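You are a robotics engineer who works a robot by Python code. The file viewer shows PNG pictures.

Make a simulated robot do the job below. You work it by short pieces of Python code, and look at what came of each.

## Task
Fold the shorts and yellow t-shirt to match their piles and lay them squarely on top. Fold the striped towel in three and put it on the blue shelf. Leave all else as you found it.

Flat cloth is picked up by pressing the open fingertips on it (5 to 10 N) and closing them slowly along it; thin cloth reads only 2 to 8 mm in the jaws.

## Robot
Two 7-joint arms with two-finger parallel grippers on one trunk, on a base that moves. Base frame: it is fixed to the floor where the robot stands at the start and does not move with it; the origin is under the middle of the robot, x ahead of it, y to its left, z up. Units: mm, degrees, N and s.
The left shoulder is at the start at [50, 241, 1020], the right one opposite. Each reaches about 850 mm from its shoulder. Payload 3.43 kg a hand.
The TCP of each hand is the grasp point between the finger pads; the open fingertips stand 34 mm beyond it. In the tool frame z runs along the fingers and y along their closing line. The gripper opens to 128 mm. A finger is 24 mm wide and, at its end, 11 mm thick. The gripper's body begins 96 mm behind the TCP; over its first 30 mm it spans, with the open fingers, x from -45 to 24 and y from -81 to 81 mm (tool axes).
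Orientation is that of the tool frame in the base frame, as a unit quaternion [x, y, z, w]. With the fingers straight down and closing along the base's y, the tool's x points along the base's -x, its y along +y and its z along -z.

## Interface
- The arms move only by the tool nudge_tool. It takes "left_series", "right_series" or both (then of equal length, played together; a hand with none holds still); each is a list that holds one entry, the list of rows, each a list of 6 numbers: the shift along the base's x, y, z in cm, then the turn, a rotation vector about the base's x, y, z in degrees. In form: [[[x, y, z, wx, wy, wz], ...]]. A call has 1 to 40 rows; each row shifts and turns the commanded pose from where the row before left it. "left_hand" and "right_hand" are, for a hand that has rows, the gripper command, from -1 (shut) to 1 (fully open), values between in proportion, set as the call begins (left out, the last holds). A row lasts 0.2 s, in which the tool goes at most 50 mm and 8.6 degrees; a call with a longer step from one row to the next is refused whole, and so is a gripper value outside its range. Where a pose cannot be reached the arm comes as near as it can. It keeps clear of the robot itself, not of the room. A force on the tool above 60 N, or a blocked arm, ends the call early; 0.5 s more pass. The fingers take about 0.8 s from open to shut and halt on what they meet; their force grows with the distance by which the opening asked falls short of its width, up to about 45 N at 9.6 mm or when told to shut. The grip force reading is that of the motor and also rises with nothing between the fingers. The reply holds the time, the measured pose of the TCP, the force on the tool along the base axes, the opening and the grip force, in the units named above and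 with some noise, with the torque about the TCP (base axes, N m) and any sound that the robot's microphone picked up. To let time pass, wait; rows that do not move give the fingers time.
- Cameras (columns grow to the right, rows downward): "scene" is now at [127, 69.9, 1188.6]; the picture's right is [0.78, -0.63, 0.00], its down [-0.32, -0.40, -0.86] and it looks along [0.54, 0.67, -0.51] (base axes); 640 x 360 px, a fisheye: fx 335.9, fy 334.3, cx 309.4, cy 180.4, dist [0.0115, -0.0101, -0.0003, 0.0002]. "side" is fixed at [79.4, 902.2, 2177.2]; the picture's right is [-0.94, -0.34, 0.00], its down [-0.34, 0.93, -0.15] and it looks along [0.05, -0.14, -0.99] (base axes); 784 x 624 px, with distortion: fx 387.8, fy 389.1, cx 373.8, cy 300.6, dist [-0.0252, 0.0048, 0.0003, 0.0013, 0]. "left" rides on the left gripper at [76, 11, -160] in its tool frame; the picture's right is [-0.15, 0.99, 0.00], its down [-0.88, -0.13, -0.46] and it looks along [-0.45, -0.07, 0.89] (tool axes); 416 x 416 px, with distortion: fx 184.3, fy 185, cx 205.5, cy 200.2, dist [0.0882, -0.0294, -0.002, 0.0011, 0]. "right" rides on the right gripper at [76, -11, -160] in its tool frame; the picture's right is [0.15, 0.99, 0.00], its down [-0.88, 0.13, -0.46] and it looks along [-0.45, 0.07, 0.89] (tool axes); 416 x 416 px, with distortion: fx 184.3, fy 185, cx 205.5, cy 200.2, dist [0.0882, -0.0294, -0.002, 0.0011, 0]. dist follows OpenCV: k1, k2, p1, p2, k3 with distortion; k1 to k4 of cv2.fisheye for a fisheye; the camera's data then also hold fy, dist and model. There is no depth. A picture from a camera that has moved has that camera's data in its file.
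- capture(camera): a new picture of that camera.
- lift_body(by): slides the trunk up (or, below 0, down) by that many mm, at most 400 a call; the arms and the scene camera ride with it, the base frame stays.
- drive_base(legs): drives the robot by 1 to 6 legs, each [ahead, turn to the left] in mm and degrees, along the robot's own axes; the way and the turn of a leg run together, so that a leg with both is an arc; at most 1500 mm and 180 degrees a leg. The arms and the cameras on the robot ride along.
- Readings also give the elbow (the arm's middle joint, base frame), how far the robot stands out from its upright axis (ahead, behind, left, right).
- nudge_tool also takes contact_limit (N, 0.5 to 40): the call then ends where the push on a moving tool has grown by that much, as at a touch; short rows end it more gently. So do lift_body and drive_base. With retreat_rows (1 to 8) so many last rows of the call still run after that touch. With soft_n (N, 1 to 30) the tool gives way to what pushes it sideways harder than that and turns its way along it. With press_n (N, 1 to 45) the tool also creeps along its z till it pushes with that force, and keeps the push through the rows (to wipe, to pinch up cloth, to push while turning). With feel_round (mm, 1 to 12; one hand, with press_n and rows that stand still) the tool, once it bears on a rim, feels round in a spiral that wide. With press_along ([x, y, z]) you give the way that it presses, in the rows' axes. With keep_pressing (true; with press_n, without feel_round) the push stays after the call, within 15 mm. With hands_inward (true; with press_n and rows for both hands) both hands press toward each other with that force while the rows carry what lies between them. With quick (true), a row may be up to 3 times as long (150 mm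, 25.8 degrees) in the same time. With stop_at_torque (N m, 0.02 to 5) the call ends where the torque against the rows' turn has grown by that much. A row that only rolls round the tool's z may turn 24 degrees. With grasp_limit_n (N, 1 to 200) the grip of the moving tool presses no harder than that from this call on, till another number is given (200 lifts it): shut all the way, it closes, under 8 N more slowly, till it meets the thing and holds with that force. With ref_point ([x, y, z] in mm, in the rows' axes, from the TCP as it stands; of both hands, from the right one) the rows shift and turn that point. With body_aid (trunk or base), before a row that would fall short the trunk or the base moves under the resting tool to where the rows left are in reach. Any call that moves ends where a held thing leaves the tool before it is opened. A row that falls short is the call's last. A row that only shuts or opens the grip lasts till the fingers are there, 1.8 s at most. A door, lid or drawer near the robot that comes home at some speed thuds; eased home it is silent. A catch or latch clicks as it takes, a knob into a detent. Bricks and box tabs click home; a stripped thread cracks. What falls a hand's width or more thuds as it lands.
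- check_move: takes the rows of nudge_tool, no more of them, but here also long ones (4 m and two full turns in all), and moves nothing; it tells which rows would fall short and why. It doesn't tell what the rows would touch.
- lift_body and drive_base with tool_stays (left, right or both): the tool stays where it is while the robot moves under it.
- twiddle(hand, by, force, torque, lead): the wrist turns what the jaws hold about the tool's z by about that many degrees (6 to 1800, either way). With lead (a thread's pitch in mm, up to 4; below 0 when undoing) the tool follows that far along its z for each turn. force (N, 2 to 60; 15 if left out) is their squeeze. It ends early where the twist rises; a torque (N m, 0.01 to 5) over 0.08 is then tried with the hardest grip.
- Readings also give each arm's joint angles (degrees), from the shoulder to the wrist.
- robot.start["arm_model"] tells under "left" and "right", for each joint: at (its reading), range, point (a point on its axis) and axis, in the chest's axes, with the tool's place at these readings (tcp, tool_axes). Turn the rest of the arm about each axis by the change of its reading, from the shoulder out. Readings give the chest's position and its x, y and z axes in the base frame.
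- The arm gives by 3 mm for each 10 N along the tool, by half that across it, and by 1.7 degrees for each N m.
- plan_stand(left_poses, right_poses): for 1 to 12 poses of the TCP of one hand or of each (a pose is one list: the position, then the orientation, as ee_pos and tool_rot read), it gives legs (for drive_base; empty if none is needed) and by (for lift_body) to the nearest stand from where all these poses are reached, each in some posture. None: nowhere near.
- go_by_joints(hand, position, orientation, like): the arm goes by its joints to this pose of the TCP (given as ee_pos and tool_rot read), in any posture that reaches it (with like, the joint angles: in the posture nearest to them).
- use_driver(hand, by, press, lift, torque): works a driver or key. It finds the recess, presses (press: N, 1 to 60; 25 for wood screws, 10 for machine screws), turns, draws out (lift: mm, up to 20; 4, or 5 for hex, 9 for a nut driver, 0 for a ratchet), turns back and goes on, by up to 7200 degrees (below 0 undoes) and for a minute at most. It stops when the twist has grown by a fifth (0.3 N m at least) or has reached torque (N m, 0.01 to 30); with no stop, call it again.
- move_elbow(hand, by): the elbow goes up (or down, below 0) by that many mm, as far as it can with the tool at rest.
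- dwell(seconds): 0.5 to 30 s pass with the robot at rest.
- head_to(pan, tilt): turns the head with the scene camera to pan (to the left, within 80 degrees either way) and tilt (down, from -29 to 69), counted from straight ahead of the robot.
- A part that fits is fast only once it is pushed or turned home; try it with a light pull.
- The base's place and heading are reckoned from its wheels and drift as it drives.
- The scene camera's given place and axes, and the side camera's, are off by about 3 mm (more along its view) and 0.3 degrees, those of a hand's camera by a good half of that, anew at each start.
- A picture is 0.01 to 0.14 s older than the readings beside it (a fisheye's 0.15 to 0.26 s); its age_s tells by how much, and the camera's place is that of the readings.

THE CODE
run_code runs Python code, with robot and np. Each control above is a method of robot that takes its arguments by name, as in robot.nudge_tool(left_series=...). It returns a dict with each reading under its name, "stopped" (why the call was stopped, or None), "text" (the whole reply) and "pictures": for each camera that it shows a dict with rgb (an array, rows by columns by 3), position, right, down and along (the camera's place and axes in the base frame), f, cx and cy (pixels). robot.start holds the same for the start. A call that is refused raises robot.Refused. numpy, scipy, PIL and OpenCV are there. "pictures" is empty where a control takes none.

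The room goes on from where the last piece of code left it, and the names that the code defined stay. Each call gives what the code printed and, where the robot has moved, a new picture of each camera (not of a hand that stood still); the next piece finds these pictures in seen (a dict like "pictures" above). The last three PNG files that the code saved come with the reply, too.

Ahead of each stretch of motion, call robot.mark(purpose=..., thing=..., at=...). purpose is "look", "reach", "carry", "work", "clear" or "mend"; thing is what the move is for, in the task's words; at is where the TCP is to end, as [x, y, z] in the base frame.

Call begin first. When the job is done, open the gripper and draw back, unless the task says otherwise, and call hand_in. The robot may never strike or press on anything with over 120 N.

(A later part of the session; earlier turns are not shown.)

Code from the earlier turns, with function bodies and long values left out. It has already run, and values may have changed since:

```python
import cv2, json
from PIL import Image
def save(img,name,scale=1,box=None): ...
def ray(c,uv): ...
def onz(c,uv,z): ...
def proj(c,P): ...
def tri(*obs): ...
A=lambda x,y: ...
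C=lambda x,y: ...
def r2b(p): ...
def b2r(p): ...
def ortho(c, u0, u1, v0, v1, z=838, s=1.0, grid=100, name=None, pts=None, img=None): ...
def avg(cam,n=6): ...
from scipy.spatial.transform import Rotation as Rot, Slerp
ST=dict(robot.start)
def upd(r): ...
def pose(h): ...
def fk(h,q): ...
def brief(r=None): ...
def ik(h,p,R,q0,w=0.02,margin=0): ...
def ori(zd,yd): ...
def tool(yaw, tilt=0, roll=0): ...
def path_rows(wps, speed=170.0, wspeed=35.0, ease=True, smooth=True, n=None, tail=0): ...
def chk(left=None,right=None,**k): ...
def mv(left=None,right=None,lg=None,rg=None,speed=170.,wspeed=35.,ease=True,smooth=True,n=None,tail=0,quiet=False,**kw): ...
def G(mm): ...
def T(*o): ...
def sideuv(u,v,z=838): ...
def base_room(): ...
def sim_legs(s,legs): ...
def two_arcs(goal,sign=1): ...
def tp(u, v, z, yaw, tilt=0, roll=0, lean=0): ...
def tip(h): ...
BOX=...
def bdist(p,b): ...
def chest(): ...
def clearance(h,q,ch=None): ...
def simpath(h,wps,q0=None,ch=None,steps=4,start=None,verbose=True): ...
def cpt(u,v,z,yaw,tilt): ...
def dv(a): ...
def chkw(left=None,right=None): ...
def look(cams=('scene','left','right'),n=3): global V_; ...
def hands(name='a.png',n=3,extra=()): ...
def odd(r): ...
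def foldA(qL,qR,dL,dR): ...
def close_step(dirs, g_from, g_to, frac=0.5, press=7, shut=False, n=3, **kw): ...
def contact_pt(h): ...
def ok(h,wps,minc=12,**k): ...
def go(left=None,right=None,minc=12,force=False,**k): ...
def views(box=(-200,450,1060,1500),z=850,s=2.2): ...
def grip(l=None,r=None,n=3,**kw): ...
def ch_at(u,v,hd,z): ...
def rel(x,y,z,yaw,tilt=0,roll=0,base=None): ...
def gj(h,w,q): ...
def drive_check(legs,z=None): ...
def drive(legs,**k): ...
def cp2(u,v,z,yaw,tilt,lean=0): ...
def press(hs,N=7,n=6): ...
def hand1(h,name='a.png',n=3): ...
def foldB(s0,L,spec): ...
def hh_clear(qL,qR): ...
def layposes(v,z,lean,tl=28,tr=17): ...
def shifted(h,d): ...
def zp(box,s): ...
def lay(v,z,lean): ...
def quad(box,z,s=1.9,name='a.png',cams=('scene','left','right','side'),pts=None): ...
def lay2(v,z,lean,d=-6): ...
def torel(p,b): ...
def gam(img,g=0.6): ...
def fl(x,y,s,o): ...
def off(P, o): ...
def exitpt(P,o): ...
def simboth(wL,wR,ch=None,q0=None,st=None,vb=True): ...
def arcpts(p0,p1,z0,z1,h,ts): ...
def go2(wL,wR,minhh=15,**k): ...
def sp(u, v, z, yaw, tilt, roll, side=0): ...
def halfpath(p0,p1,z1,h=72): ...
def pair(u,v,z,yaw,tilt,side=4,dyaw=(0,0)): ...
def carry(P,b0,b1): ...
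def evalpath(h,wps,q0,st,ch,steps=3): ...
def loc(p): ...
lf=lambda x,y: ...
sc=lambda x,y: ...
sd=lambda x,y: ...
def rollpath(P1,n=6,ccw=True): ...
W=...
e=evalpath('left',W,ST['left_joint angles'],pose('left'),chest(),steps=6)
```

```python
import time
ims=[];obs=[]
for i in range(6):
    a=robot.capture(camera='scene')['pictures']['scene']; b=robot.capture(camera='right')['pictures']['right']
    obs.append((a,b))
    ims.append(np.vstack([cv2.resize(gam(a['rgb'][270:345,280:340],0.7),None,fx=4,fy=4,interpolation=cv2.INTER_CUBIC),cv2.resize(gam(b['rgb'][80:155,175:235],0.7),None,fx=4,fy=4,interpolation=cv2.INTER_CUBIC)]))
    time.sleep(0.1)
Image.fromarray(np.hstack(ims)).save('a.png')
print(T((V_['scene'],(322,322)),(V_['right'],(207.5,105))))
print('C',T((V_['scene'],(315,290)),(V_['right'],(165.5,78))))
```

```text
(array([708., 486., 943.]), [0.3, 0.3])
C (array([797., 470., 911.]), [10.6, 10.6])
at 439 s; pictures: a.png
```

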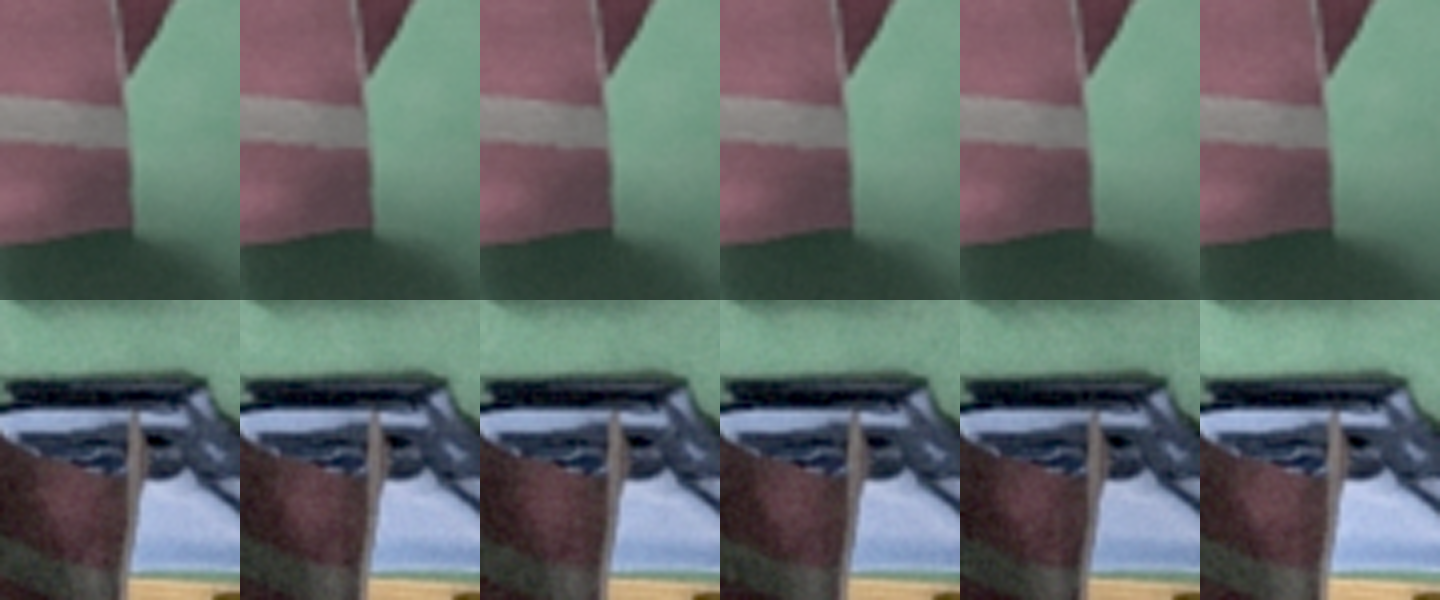

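```python
look(['scene','left','right','side'],2)
side2=dict(V_['side']); side2['position']=np.array(V_['side']['position'])+r2b([0,10,0])
print('cab far corner',T((V_['scene'],(369,216)),(side2,(177,141))))
print('platter far',T((V_['scene'],(402,204)),(side2,(197,122))))
print('platter near',T((V_['scene'],(441,254)),(side2,(260,133))))
print('scale base near',T((V_['scene'],(472,316)),(side2,(289,144))))
for z in(860,880,900): print(z,b2r(onz(side2,(313,160),z)).round())
print(T((V_['scene'],(313,328)),(V_['right'],(208.5,107))))
for tl in(50,55,60):
    simpath('right',[tp(683,425,975,75,tl,0),tp(708,520,958,75,tl,0)])
```

```text
cab far corner (array([1096.,  226.,  855.]), [2.8, 2.8])
platter far (array([976., 200., 963.]), [2.9, 2.9])
platter near (array([ 740.,  238., 1003.]), [13.1, 13.1])
scale base near (array([678., 173., 863.]), [0.6, 0.6])
860 [580. 219. 860.]
880 [575. 229. 880.]
900 [570. 239. 900.]
(array([708., 502., 937.]), [2.5, 2.5])
right q [ 67  63 -73 101 121 -57 -59] err 0.0 elb [ 358.   96. 1158.] (16, 'scale', 'cam')
right q [ 70  50 -78 100 110 -49 -46] err 0.0 elb [ 420.  133. 1142.] (8, 'scale', 'cam')
right q [ 64  64 -72 100 127 -55 -66] err 0.0 elb [ 350.   94. 1152.] (-3, 'scale', 'cam')
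right q [ 67  51 -77 100 116 -45 -53] err 0.0 elb [ 410.  128. 1134.] (-11, 'scale', 'cam')
right q [ 60  65 -70  98 133 -53 -73] err 0.0 elb [ 343.   93. 1145.] (-22, 'scale', 'cam')
right q [ 63  52 -76  98 123 -43 -62] err 0.0 elb [ 401.  126. 1125.] (-28, 'scale', 'cam')
at 439 s; pictures: none, as the robot has not moved
```

```python
BOX['scale']=([668,-120,850],[1010,208,980]); BOX['cab']=([572,-700,0],[1115,230,864])
W=[tp(672,400,1045,74,58,0),tp(694,458,1000,76,55,0)]
robot.mark(purpose='reach',thing='striped towel',at=tp(712,526,954,76,55,0)[0].tolist())
r=go2(None,W,speed=120,rg=G(44),tail=3)
look(['scene','right'],1)
save(gam(V_['scene']['rgb'],0.7),'a.png',6,(240,230,400,360))
save(gam(V_['right']['rgb'],0.7),'b.png',5,(120,80,300,260))
```

```text
hh 340.0
right sim: err 0.0 clear (56, 'scale', 'cam') q [ 68  60 -72 100 124 -55 -59]
every row is in reach
left room [ 727.4  548.9 1445.5] tip [ 744.8  534.  1420.3] z [ 0.51 -0.44 -0.74] y [ 0.44  0.87 -0.21] F [-0.3, 0.4, 0.1] gap 4.3 gf 37.3 
    q [122.0, 5.9, -52.6, 61.8, 80.5, -102.0, 45.2] elb [ 559.  844. 1394.]
right room [ 686.5  431.1 1019.3] tip [693.5 458.1 999.9] z [ 0.21  0.79 -0.57] y [-0.97  0.25 -0.  ] F [-0.6, 1.5, -0.5] gap 44.6 gf 0.0 
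    q [65.9, 60.0, -70.4, 100.5, 122.7, -54.2, -59.1] elb [ 372.  103. 1155.]
base room [224.9 623.8] hd -6.7 chest z 1219.0 out [540.0, 280.0, 330.0, 570.0] stopped None t 441.9
at 442 s; pictures: scene, right, side, a.png, b.png
```

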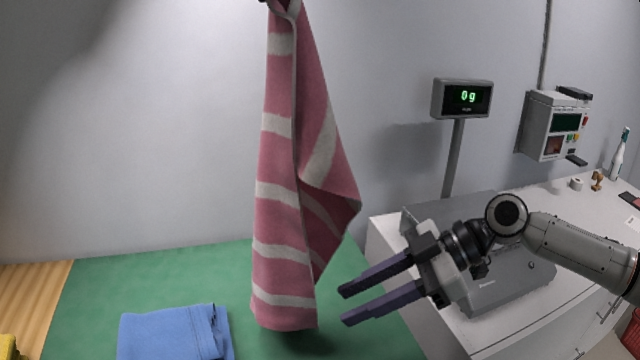

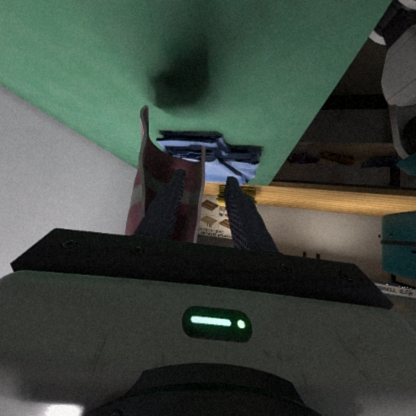

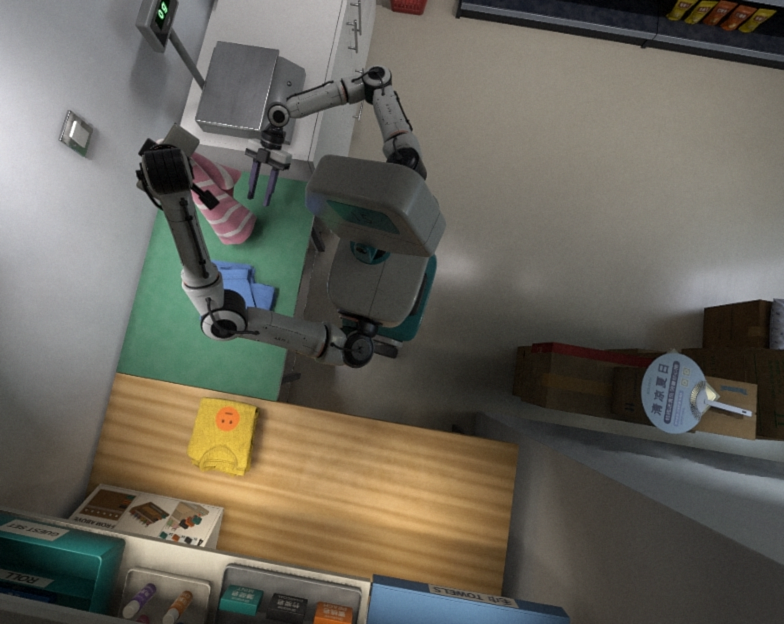

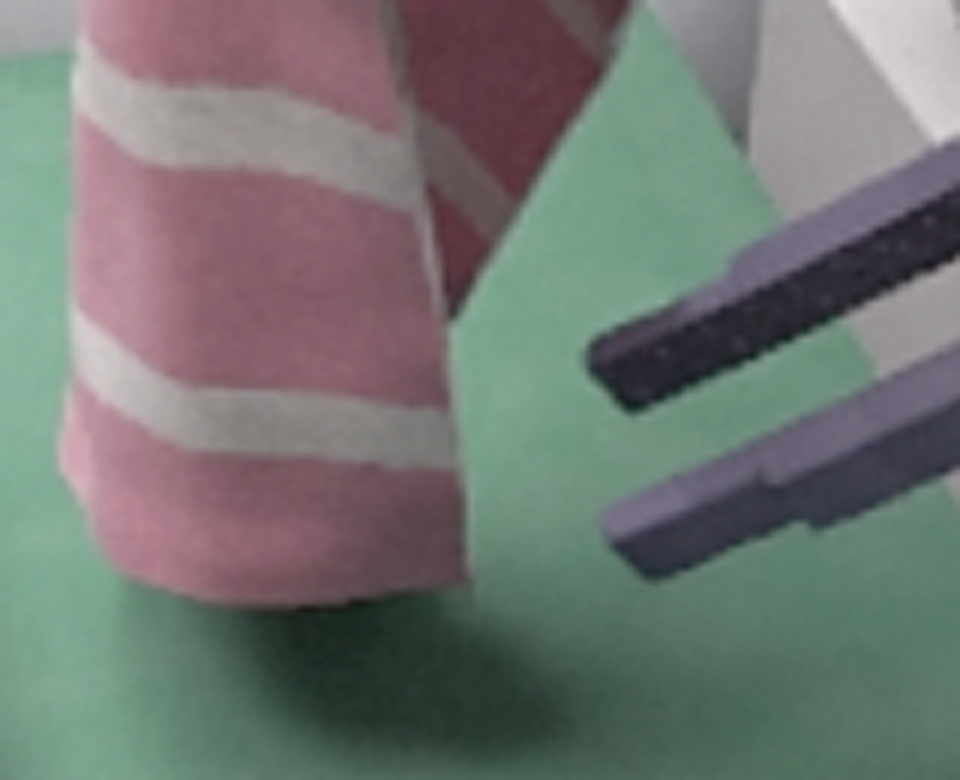

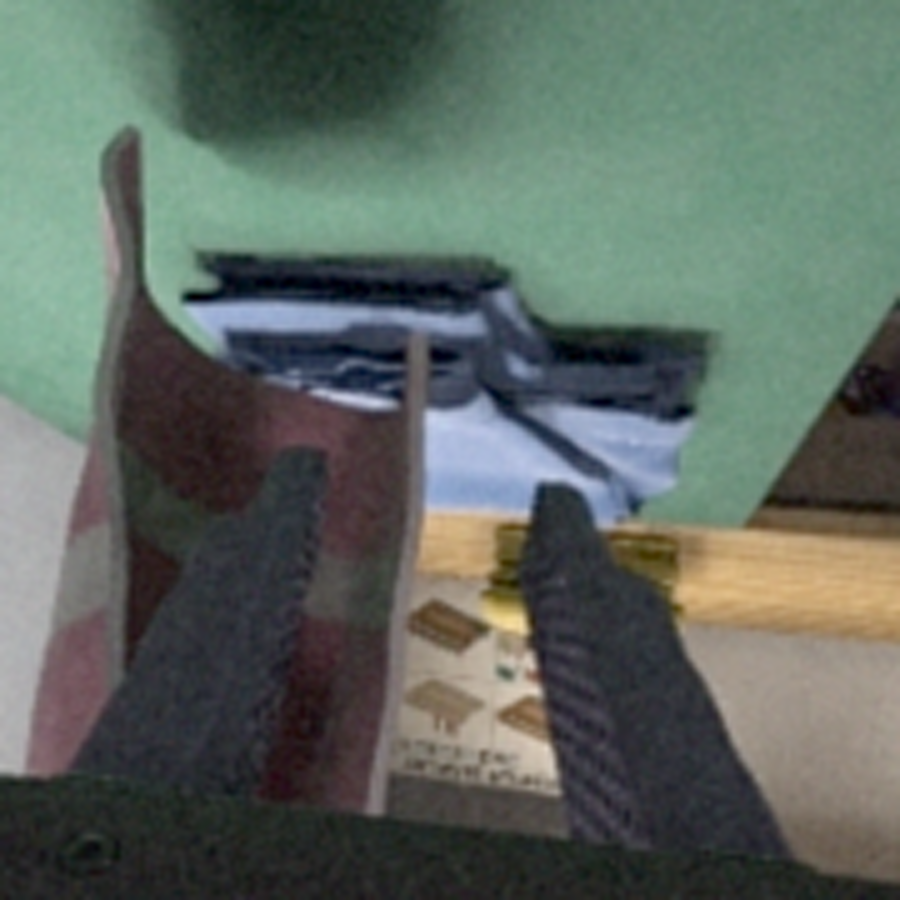

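```python
D,e=T((V_['scene'],(240+468/6,230+578/6)),(V_['right'],(120+420/5,80+333/5))); print(D,e)
g=np.r_[D[:2]+24*dv(76),D[2]+16]; print(g)
if abs(g[0]-713)<12 and abs(g[1]-520)<15 and abs(g[2]-956)<12:
    r=go2(None,[tp(*g,76,55,0)],speed=70,quiet=True)
    r=grip(r=0,n=7,grasp_limit_n=35); brief()
    look(['scene','right'],1)
    save(gam(V_['scene']['rgb'],0.7),'a.png',6,(240,230,400,360))
    save(gam(V_['right']['rgb'],0.6),'b.png',5,(120,80,300,260))
```

```text
[708. 493. 941.] [0.6, 0.6]
[713.80612549 516.28709743 957.        ]
hh 329.0
right sim: err 0.0 clear (56, 'scale', 'cam') q [ 64  50 -75  97 116 -48 -56]
every row is in reach
left room [ 727.3  548.9 1445.5] tip [ 744.7  534.  1420.3] z [ 0.51 -0.44 -0.74] y [ 0.44  0.87 -0.21] F [-0.3, 0.5, 0.3] gap 4.3 gf 37.4 
    q [122.0, 6.0, -52.6, 61.9, 80.5, -102.0, 45.2] elb [ 559.  845. 1394.]
right room [706.9 488.8 976.2] tip [713.6 515.9 956.8] z [ 0.2   0.8  -0.57] y [-0.97  0.24  0.  ] F [-0.5, -0.3, 1.0] gap 2.9 gf 44.5 
    q [64.7, 50.1, -75.1, 96.4, 117.1, -47.7, -56.8] elb [ 412.  132. 1133.]
base room [224.8 623.8] hd -6.7 chest z 1219.5 out [550.0, 280.0, 330.0, 540.0] stopped None t 447.4
at 447 s; pictures: scene, right, side, a.png, b.png
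```

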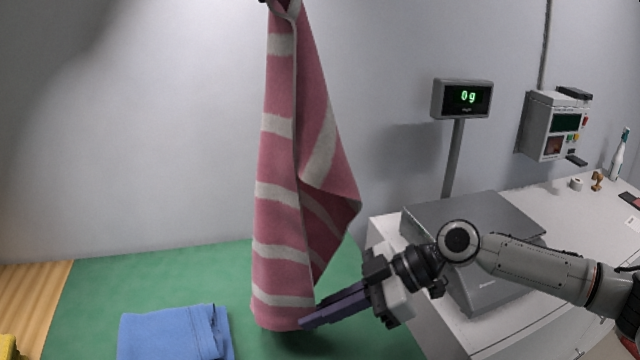

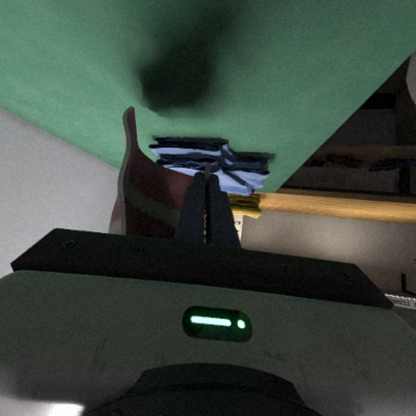

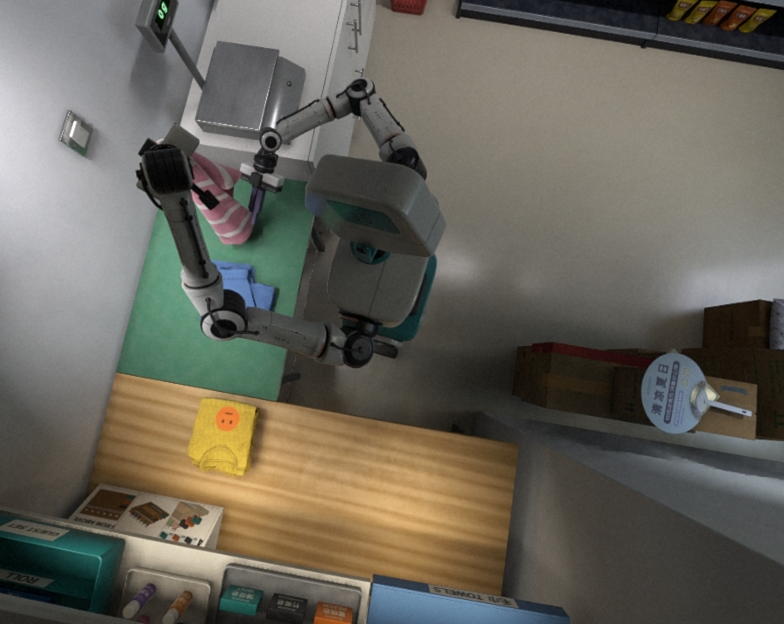

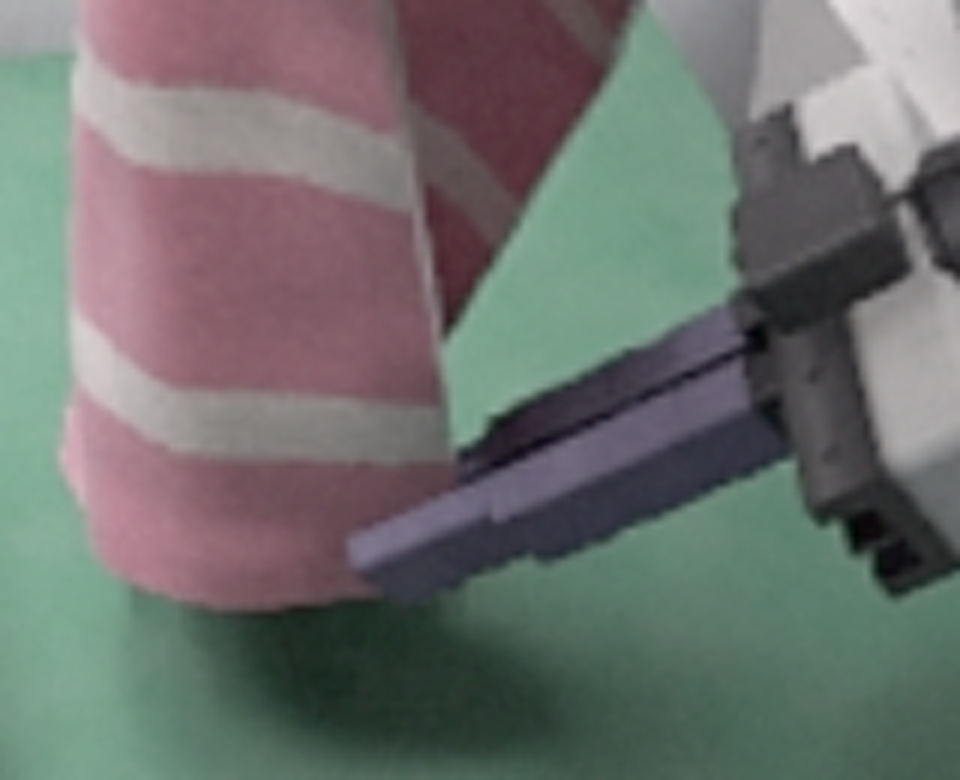

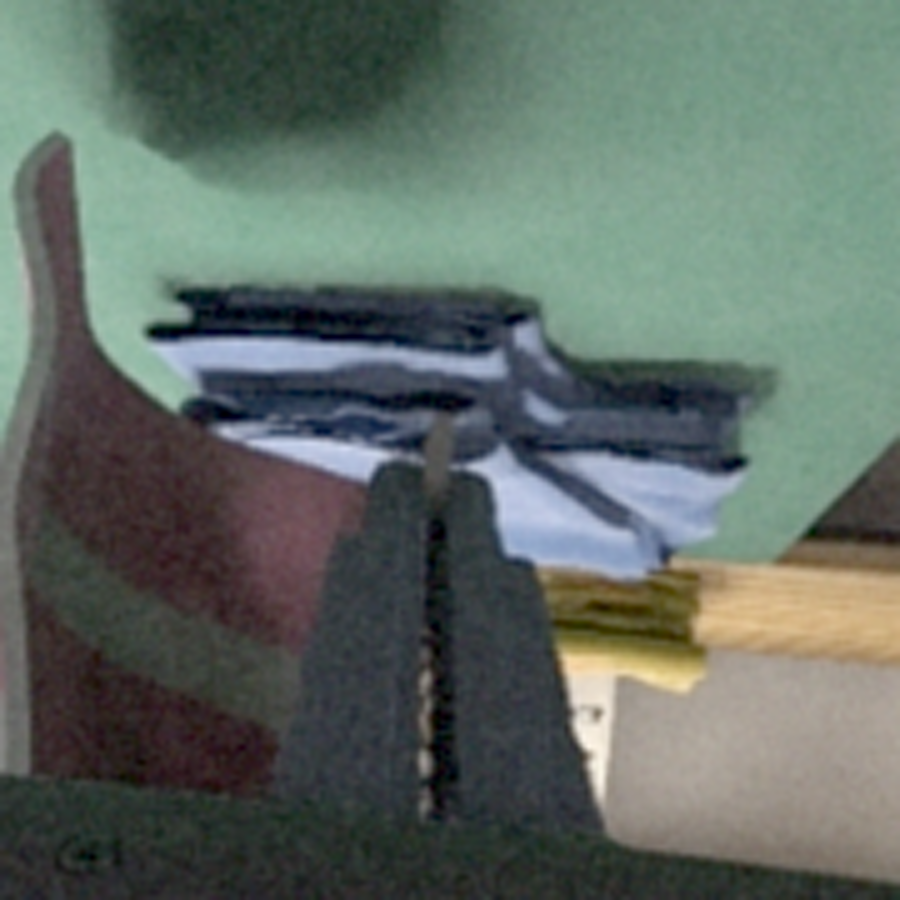

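```python
def relsp(x,y,z,yaw,tilt,roll,side=0,base=None):
    u,v,hd=base_room() if base is None else base
    p=np.array([u,v])+x*dv(hd)+y*dv(hd+90)
    return sp(p[0],p[1],z,hd+yaw,tilt,roll,side)
b0=base_room(); B1=np.array([228,624,90.]); B2=np.array([228,790,90.])
def spread(lyaw,ltilt,lroll,yc=-45,zf=1240,xf=440,D=452):
    wL=[];wR=[]
    tl=tip('left'); tr=tip('right'); R2=lambda p:np.array([(p[:2]-b0[:2])@dv(b0[2]),(p[:2]-b0[:2])@dv(b0[2]+90),p[2]])
    a,b=R2(tl),R2(tr); c0=(a+b)/2; c1=np.array([xf,yc,zf]); d0=(a-b)/np.linalg.norm(a-b)
    for t in(0.25,0.5,0.75,1):
        c=c0*(1-t)+c1*t; th=np.radians(90*t); d=np.cos(th)*d0+np.sin(th)*np.array([0,1,0]); d/=np.linalg.norm(d)
        L=D-25*np.sin(np.pi*t)
        wL.append(rel(*(c+d*L/2),-33*(1-t)+lyaw*t,42*(1-t)+ltilt*t,-18*(1-t)+lroll*t))
        Rr=Slerp([0,1],Rot.concatenate([pose('right')[1],relsp(0,0,0,0,35,-90,5)[1]]))(t)
        p=c-d*L/2; P=rel(*p,0); wR.append((P[0]+34*P[1].as_matrix()[:,2]-34*Rr.as_matrix()[:,2],Rr))
    return wL,wR
for ly,lt,lr in[(-45,45,-140),(-45,45,-155),(-60,50,-160),(-30,40,-130)]:
    wL,wR=spread(ly,lt,lr); print('---',ly,lt,lr)
    eL=evalpath('left',wL,ST['left_joint angles'],pose('left'),chest()); eR=evalpath('right',wR,ST['right_joint angles'],pose('right'),chest())
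    print('L',round(eL[0],1),eL[1],round(eL[2]),eL[3][-1].round(),'R',round(eR[0],1),eR[1],round(eR[2]),eR[3][-1].round())
    w2L=[rel(440,181,1050,ly,lt,lr,B2),rel(520,181,900,ly,lt,lr,B2),rel(600,181,856,ly,lt,lr,B2)]
    w2R=[relsp(440,-271,1050,0,30,-90,8,B2),relsp(520,-271,900,0,25,-90,8,B2),relsp(600,-271,856,0,25,-90,8,B2)]
    ch=ch_at(*B2,1219)
    e2=evalpath('left',w2L,eL[3][-1],carry(wL[-1],b0,B2),ch); e3=evalpath('right',w2R,eR[3][-1],carry(wR[-1],b0,B2),ch)
    print('L',round(e2[0],1),e2[1],round(e2[2]),[q.round() for q in e2[3]],'\nR',round(e3[0],1),e3[1],round(e3[2]),e3[3][-1].round())
```

```text
--- -45 45 -140
L 0.0 (204, 'shelf', 'elbow') 8 [ 81.  59. -31. 120.  99. -94. 158.] R 0.0 (69, 'scale', 'cam') 6 [ 116.   59.  -67.  120.   92. -109.  -32.]
L 0.0 (43, 'lwall', 'elbow') 8 [array([ 46.,  78., -38., 136.,  83., -58., 150.]), array([ 36.,  62., -50., 114.,  67., -45., 137.]), array([ 42.,  49., -52.,  91.,  73., -45., 122.])] 
R 0.0 (72, 'shelf', 'wrist') 7 [ 77.  45. -93.  92.  54. -68. -35.]
--- -45 45 -155
L 0.0 (196, 'shelf', 'elbow') 0 [ 84.  61. -35. 120. 101. -90. 172.] R 0.0 (69, 'scale', 'cam') 6 [ 116.   59.  -67.  120.   92. -109.  -32.]
L 0.0 (49, 'lwall', 'elbow') 3 [array([ 53.,  79., -46., 136.,  84., -56., 166.]), array([ 42.,  64., -57., 114.,  68., -42., 154.]), array([ 46.,  50., -59.,  91.,  75., -41., 139.])] 
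R 0.0 (72, 'shelf', 'wrist') 7 [ 77.  45. -93.  92.  54. -68. -35.]
--- -60 50 -160
L 0.0 (193, 'shelf', 'elbow') 10 [ 73.  62. -26. 114. 109. -87. 156.] R 0.0 (69, 'scale', 'cam') 6 [ 116.   59.  -67.  120.   92. -109.  -32.]
L 0.0 (43, 'bench', 'body') 17 [array([ 36.,  79., -31., 127., 104., -52., 138.]), array([ 31.,  59., -42., 103.,  93., -48., 120.]), array([ 40.,  44., -44.,  78.,  94., -53., 106.])] 
R 0.0 (72, 'shelf', 'wrist') 7 [ 77.  45. -93.  92.  54. -68. -35.]
--- -30 40 -130
L 0.0 (231, 'shelf', 'elbow') 4 [  90.   52.  -37.  122.   92. -104.  168.] R 0.0 (69, 'scale', 'cam') 6 [ 116.   59.  -67.  120.   92. -109.  -32.]
L 0.0 (28, 'lwall', 'elbow') 4 [array([ 58.,  69., -45., 140.,  70., -76., 167.]), array([ 43.,  59., -57., 120.,  48., -57., 158.]), array([ 47.,  48., -60.,  98.,  51., -51., 147.])] 
R 0.0 (72, 'shelf', 'wrist') 7 [ 77.  45. -93.  92.  54. -68. -35.]
at 447 s; pictures: none, as the robot has not moved
```

```python
wL,wR=spread(-60,52,-160)
for i,t in enumerate((0.25,0.5,0.75,1)):
    Rr=Slerp([0,1],Rot.concatenate([pose('right')[1],relsp(0,0,0,0,43,-90,5)[1]]))(t); tipp=wR[i][0]+34*wR[i][1].as_matrix()[:,2]
    wR[i]=(tipp-34*Rr.as_matrix()[:,2],Rr)
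tipof=lambda P:b2r(P[0]+34*P[1].as_matrix()[:,2])
for a,b in zip(wL,wR): print(tipof(a).round(),tipof(b).round(),round(np.linalg.norm(tipof(a)-tipof(b))))
robot.mark(purpose='work',thing='striped towel',at=wR[-1][0].tolist())
r=go2(wL,wR,speed=130,wspeed=36,tail=4)
look(['scene','left','right','side'],1)
save(gam(V_['scene']['rgb'],0.7),'a.png',2.4)
hands('b.png',n=1)
```

```text
[ 734.  615. 1398.] [ 688.  437. 1005.] 434
[ 720.  679. 1361.] [ 666.  374. 1067.] 427
[ 703.  726. 1309.] [ 646.  328. 1146.] 434
[ 683.  752. 1240.] [ 630.  303. 1240.] 452
hh 342.0
left sim: err 0.0 clear (189, 'shelf', 'elbow') q [ 69  63 -24 115 110 -85 155]
right sim: err 0.0 clear (76, 'scale', 'cam') q [ 114   63  -64  129   87 -105  -30]
every row is in reach
left room [ 672.5  776.9 1260.9] tip [ 683.1  752.3 1239.9] z [ 0.31 -0.72 -0.62] y [-0.95 -0.18 -0.27] F [1.9, 0.3, 1.3] gap 4.3 gf 37.5 
    q [74.8, 67.0, -31.9, 115.0, 112.6, -80.7, 153.2] elb [ 465. 1123. 1201.]
right room [ 607.7  308.2 1265.2] tip [ 630.4  303.2 1240.4] z [ 0.67 -0.15 -0.73] y [-0.73  0.03 -0.68] F [-0.2, -0.2, 0.1] gap 2.9 gf 44.9 
    q [114.5, 62.8, -65.2, 128.5, 86.8, -104.8, -30.1] elb [ 352.   98. 1292.]
base room [224.8 623.8] hd -6.7 chest z 1219.3 out [450.0, 280.0, 590.0, 580.0] stopped None t 452.3
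at 454 s; pictures: scene, right, left, side, a.png, b.png
```

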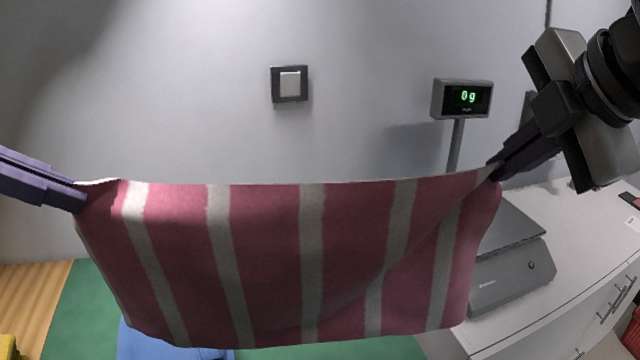

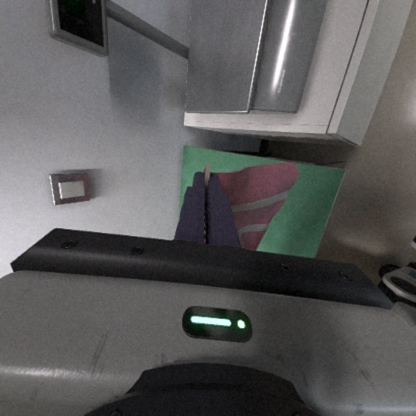

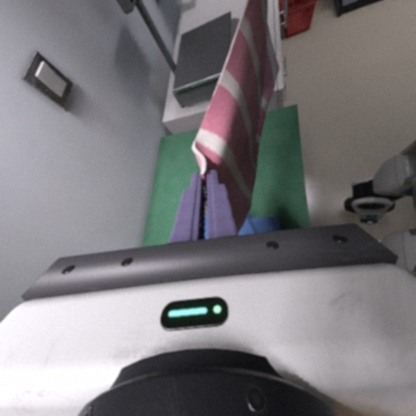

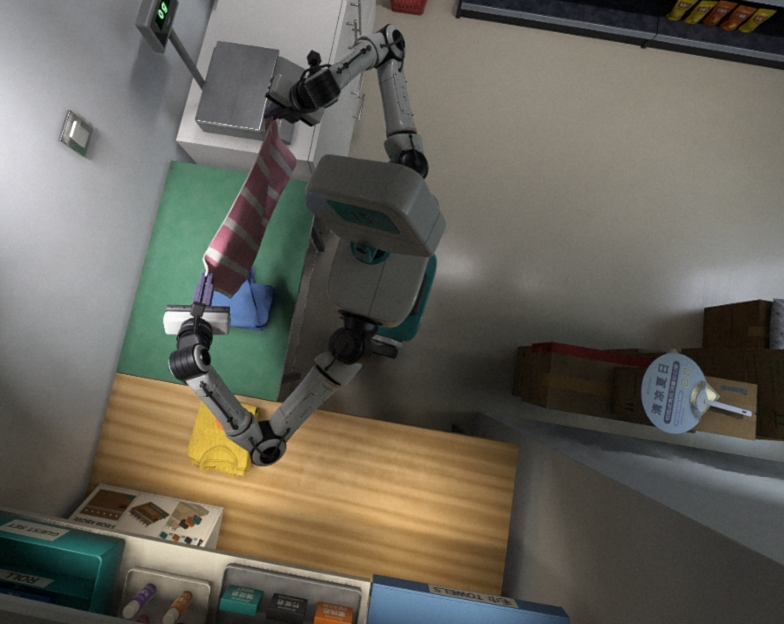

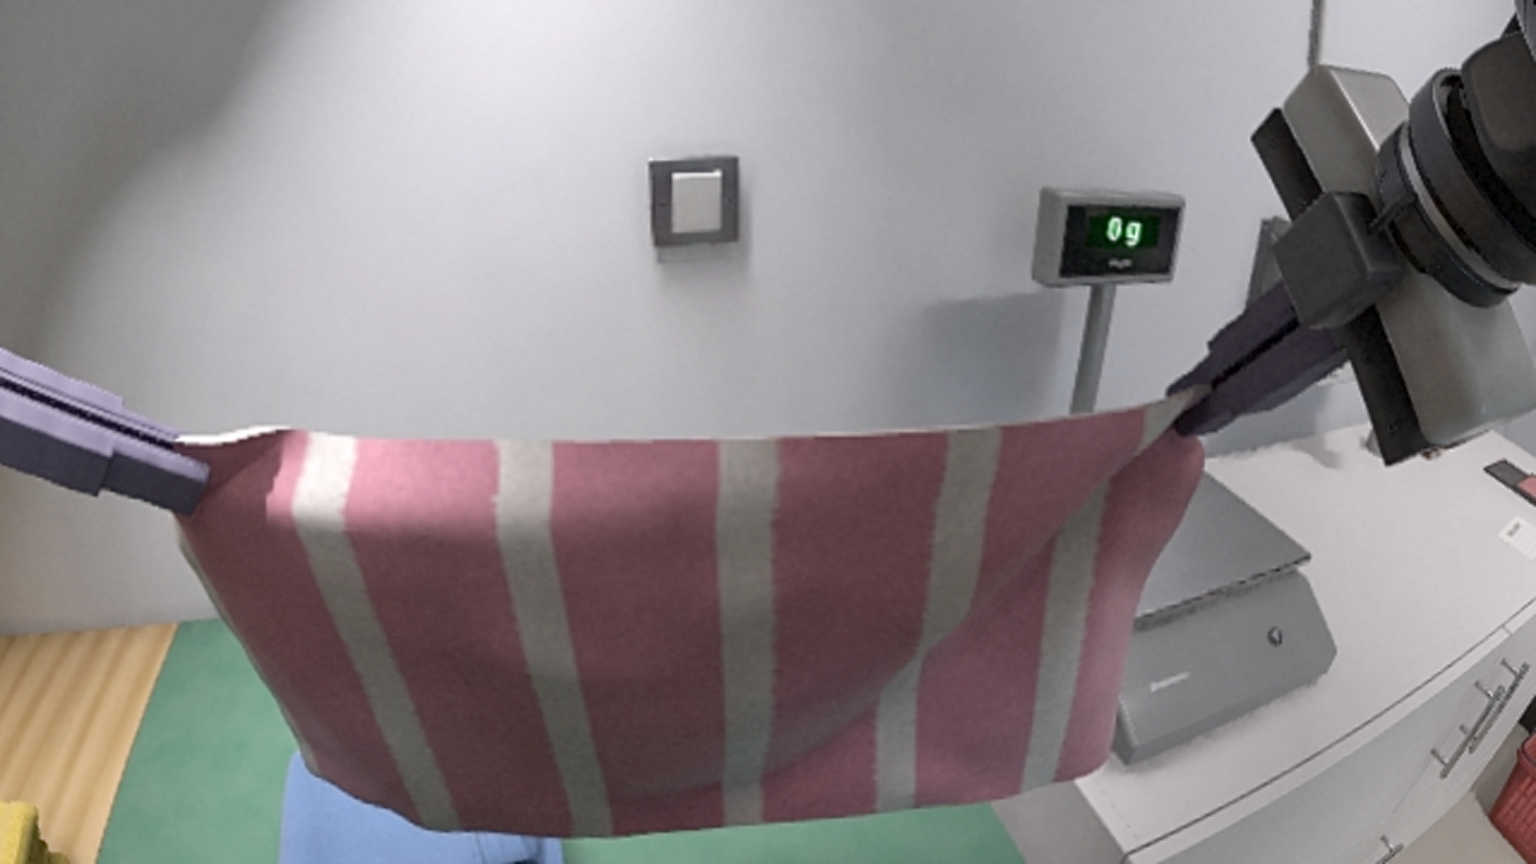

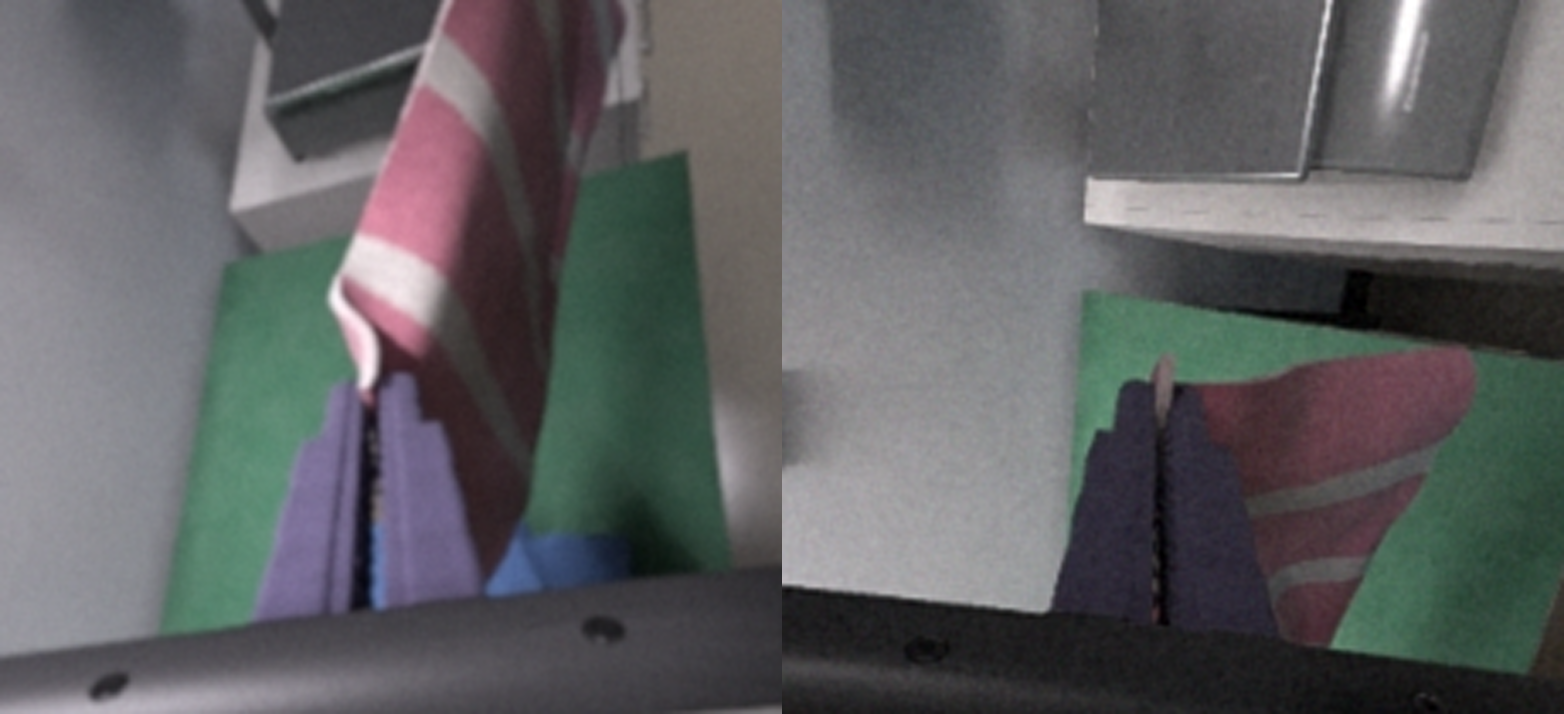

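```python
robot.mark(purpose='carry',thing='striped towel',at=r2b([500,1390,880]).tolist())
drive([[0,97]])
upd(robot.head_to(pan=-3,tilt=42))
look(['scene','side'],1)
save(gam(V_['scene']['rgb'],0.8),'a.png',2.4)
```

```text
drive to [225. 624.  90.] arms (98, 'cartons', 'elbow', 'left') body 49
left room [  29.2 1056.8 1260.7] tip [  52.6 1069.6 1239.6] z [ 0.69  0.38 -0.62] y [ 0.27 -0.93 -0.27] F [-1.0, 1.0, 0.4] gap 4.3 gf 37.6 
    q [74.8, 66.9, -31.9, 114.8, 112.7, -80.8, 153.1] elb [-294.  818. 1201.]
right room [ 502.2 1037.7 1264.9] tip [ 504.9 1060.9 1240.1] z [ 0.08  0.68 -0.73] y [ 0.05 -0.73 -0.68] F [0.4, -1.8, 1.1] gap 2.9 gf 44.9 
    q [114.4, 62.7, -65.1, 128.5, 86.7, -104.9, -30.2] elb [ 737.  804. 1292.]
base room [221.6 621.4] hd 88.7 chest z 1219.3 out [450.0, 280.0, 590.0, 580.0] stopped None t 458.7
at 460 s; pictures: scene, right, left, side, a.png
```

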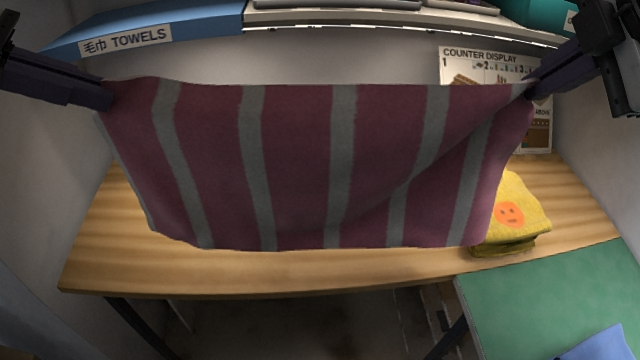

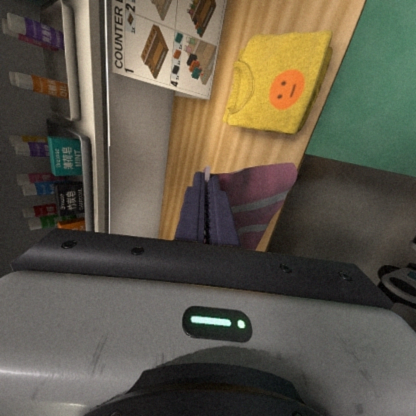

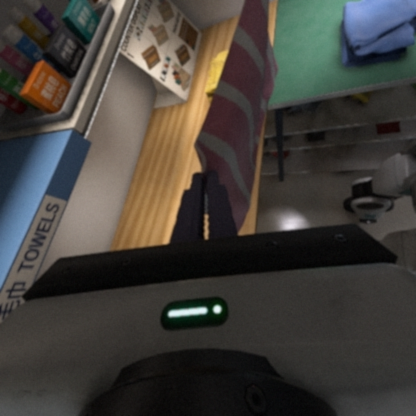

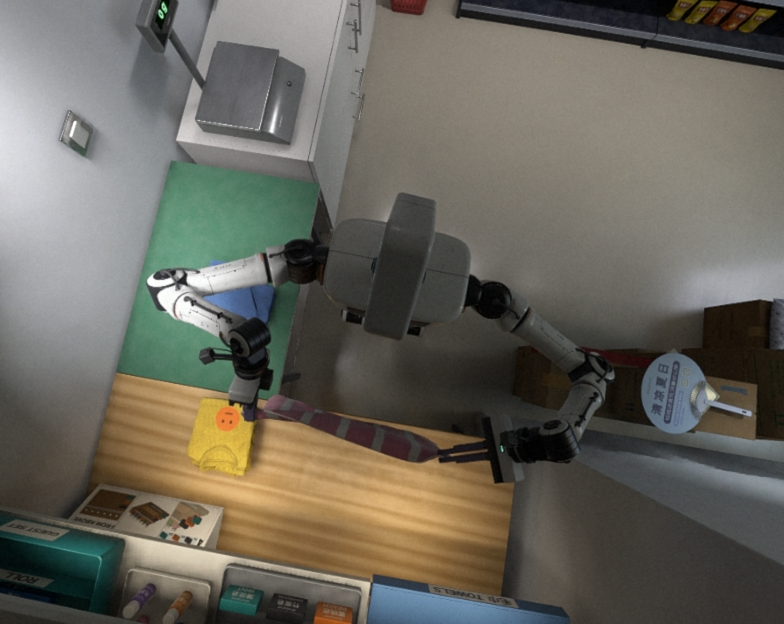

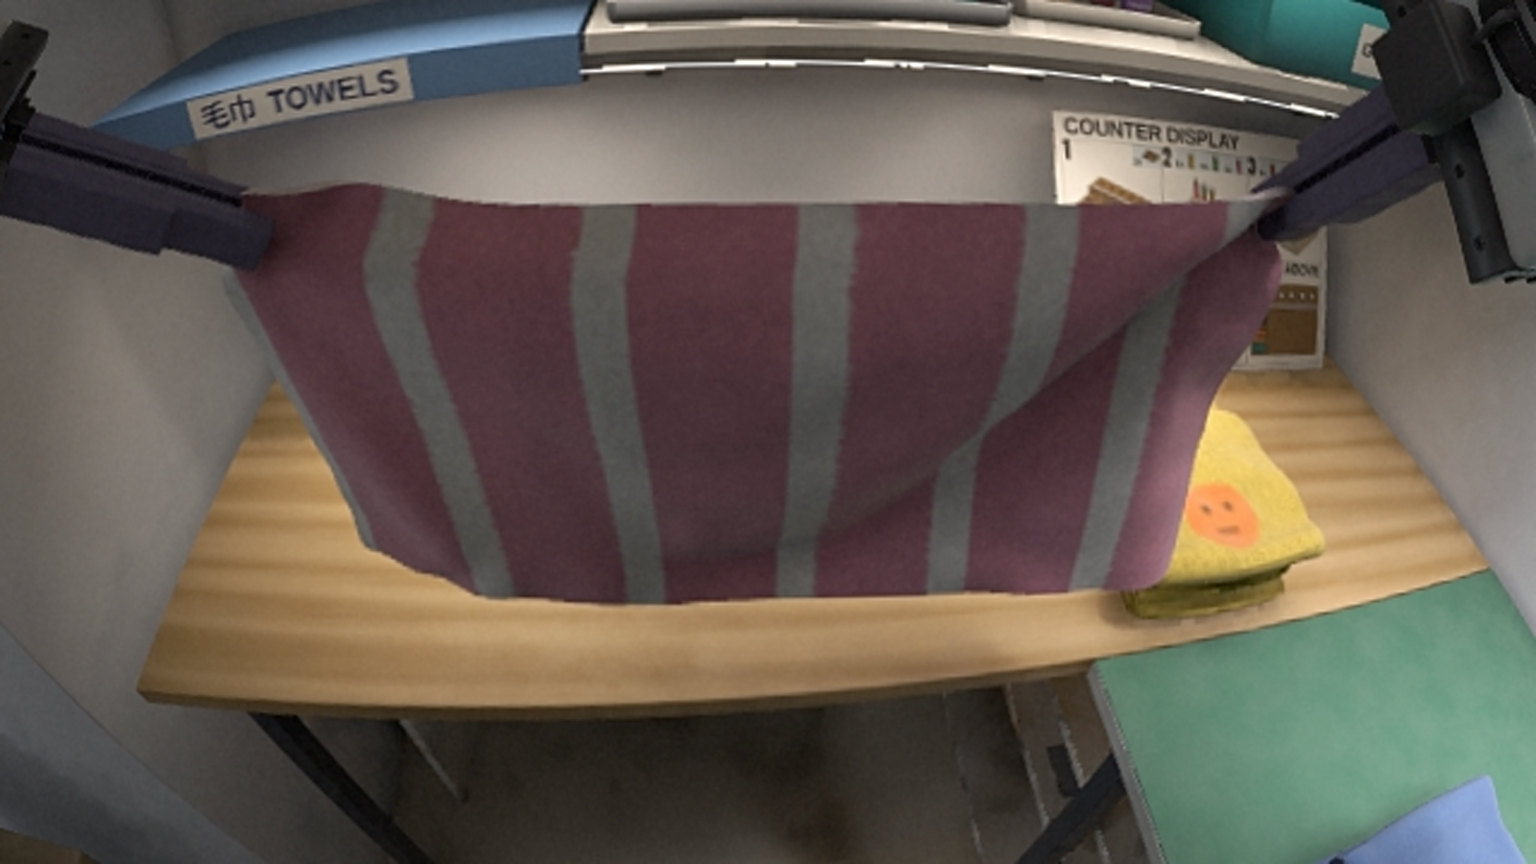

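```python
qn={'left':np.array([70,30,-70,90,60,-80,20.]),'right':np.array([75,45,-80,95,60,-75,20.])}
def solve(h,P,ch,q0):
    cp,cR=ch; p0,R0,_=fk(h,q0); st=(cR@p0+cp,Rot.from_matrix(cR@R0))
    e=evalpath(h,[P],q0,st,ch,steps=8); return e[3][-1]
def foldeval(base,cz,u0,u1,far,tf,tn,vn=1130,vf=1380,hgt=90):
    ch=ch_at(*base,cz); near='left' if far=='right' else 'right'; out={}
    for h,v,t in((far,vf,tf),(near,vn,tn)):
        W=[cp2(u0+(u1-u0)*s,v,843+hgt*np.sin(np.pi*s),90,t,0) for s in(0,0.25,0.5,0.75,1)]
        q=solve(h,W[0],ch,qn[h]); out[h]=evalpath(h,W,q,W[0],ch,steps=2)
    hh=min(hh_clear(a,b) for a,b in zip(out['left'][3],out['right'][3]))
    return 'hh %d | '%hh+' | '.join('%s err %.0f %s lim %.0f q4 %d-%d'%(h[0],o[0],o[1],o[2],min(q[3] for q in o[3]),max(q[3] for q in o[3])) for h,o in out.items())
for uc in(235,265):
  for vb in(770,820):
    base=(225,vb,89)
    print('uc',uc,'vb',vb)
    for far,tf,tn in(('left',30,15),('right',25,10),('right',25,0)):
        print('  R-end far',far,tf,tn,foldeval(base,1180,uc+235,uc-70,far,tf,tn))
    for far,tf,tn in(('right',30,15),('left',25,10)):
        print('  L-end far',far,tf,tn,foldeval(base,1180,uc-235,uc+70,far,tf,tn))
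```

```text
uc 235 vb 770
  R-end far left 30 15 hh 8 | l err 64 (50, 'shelf', 'wrist') lim 0 q4 39-84 | r err 0 (122, 'bench', 'body') lim 7 q4 105-135
  R-end far right 25 10 hh 21 | r err 0 (26, 'shelf', 'wrist') lim 16 q4 55-87 | l err 32 (121, 'bench', 'body') lim 0 q4 69-121
  R-end far right 25 0 hh 10 | r err 0 (26, 'shelf', 'wrist') lim 16 q4 55-87 | l err 34 (125, 'bench', 'body') lim 0 q4 63-115
  L-end far right 30 15 hh 9 | r err 59 (49, 'shelf', 'wrist') lim 0 q4 39-84 | l err 0 (51, 'lwall', 'elbow') lim 2 q4 102-137
  L-end far left 25 10 hh 17 | l err 0 (27, 'shelf', 'wrist') lim 15 q4 54-89 | r err 25 (122, 'bench', 'body') lim 0 q4 70-122
uc 235 vb 820
  R-end far left 30 15 hh 13 | l err 48 (50, 'shelf', 'wrist') lim 0 q4 50-97 | r err 11 (121, 'bench', 'body') lim 0 q4 112-143
  R-end far right 25 10 hh 33 | r err 0 (26, 'shelf', 'wrist') lim 21 q4 71-101 | l err 34 (120, 'bench', 'body') lim 0 q4 77-130
  R-end far right 25 0 hh 22 | r err 0 (26, 'shelf', 'wrist') lim 21 q4 71-101 | l err 32 (121, 'shelf', 'elbow') lim 0 q4 71-124
  L-end far right 30 15 hh 9 | r err 42 (49, 'shelf', 'wrist') lim 0 q4 51-97 | l err 15 (10, 'lwall', 'elbow') lim 0 q4 109-143
  L-end far left 25 10 hh 33 | l err 0 (27, 'shelf', 'wrist') lim 18 q4 70-102 | r err 27 (121, 'bench', 'body') lim 0 q4 78-131
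uc 265 vb 770
  R-end far left 30 15 hh 9 | l err 86 (50, 'shelf', 'wrist') lim 0 q4 41-81 | r err 0 (122, 'bench', 'body') lim 7 q4 110-137
  R-end far right 25 10 hh 14 | r err 0 (26, 'shelf', 'wrist') lim 22 q4 62-88 | l err 56 (117, 'bench', 'body') lim 0 q4 69-117
  R-end far right 25 0 hh 6 | r err 0 (26, 'shelf', 'wrist') lim 22 q4 62-88 | l err 57 (121, 'bench', 'body') lim 0 q4 63-111
  L-end far right 30 15 hh 18 | r err 37 (49, 'shelf', 'wrist') lim 0 q4 41-87 | l err 0 (55, 'lwall', 'elbow') lim 0 q4 96-136
  L-end far left 25 10 hh 16 | l err 0 (27, 'shelf', 'wrist') lim 8 q4 44-88 | r err 1 (126, 'bench', 'body') lim 0 q4 70-125
uc 265 vb 820
  R-end far left 30 15 hh 13 | l err 71 (50, 'shelf', 'wrist') lim 0 q4 49-93 | r err 13 (121, 'bench', 'body') lim 0 q4 117-143
  R-end far right 25 10 hh 29 | r err 0 (26, 'shelf', 'wrist') lim 25 q4 77-102 | l err 58 (115, 'bench', 'body') lim 0 q4 76-125
  R-end far right 25 0 hh 17 | r err 0 (26, 'shelf', 'wrist') lim 25 q4 77-102 | l err 56 (120, 'bench', 'body') lim 0 q4 71-120
  L-end far right 30 15 hh 18 | r err 20 (49, 'shelf', 'wrist') lim 0 q4 49-99 | l err 9 (20, 'lwall', 'elbow') lim 0 q4 103-143
  L-end far left 25 10 hh 29 | l err 0 (27, 'shelf', 'wrist') lim 14 q4 63-102 | r err 3 (125, 'bench', 'body') lim 0 q4 79-134
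at 460 s; pictures: none, as the robot has not moved
```

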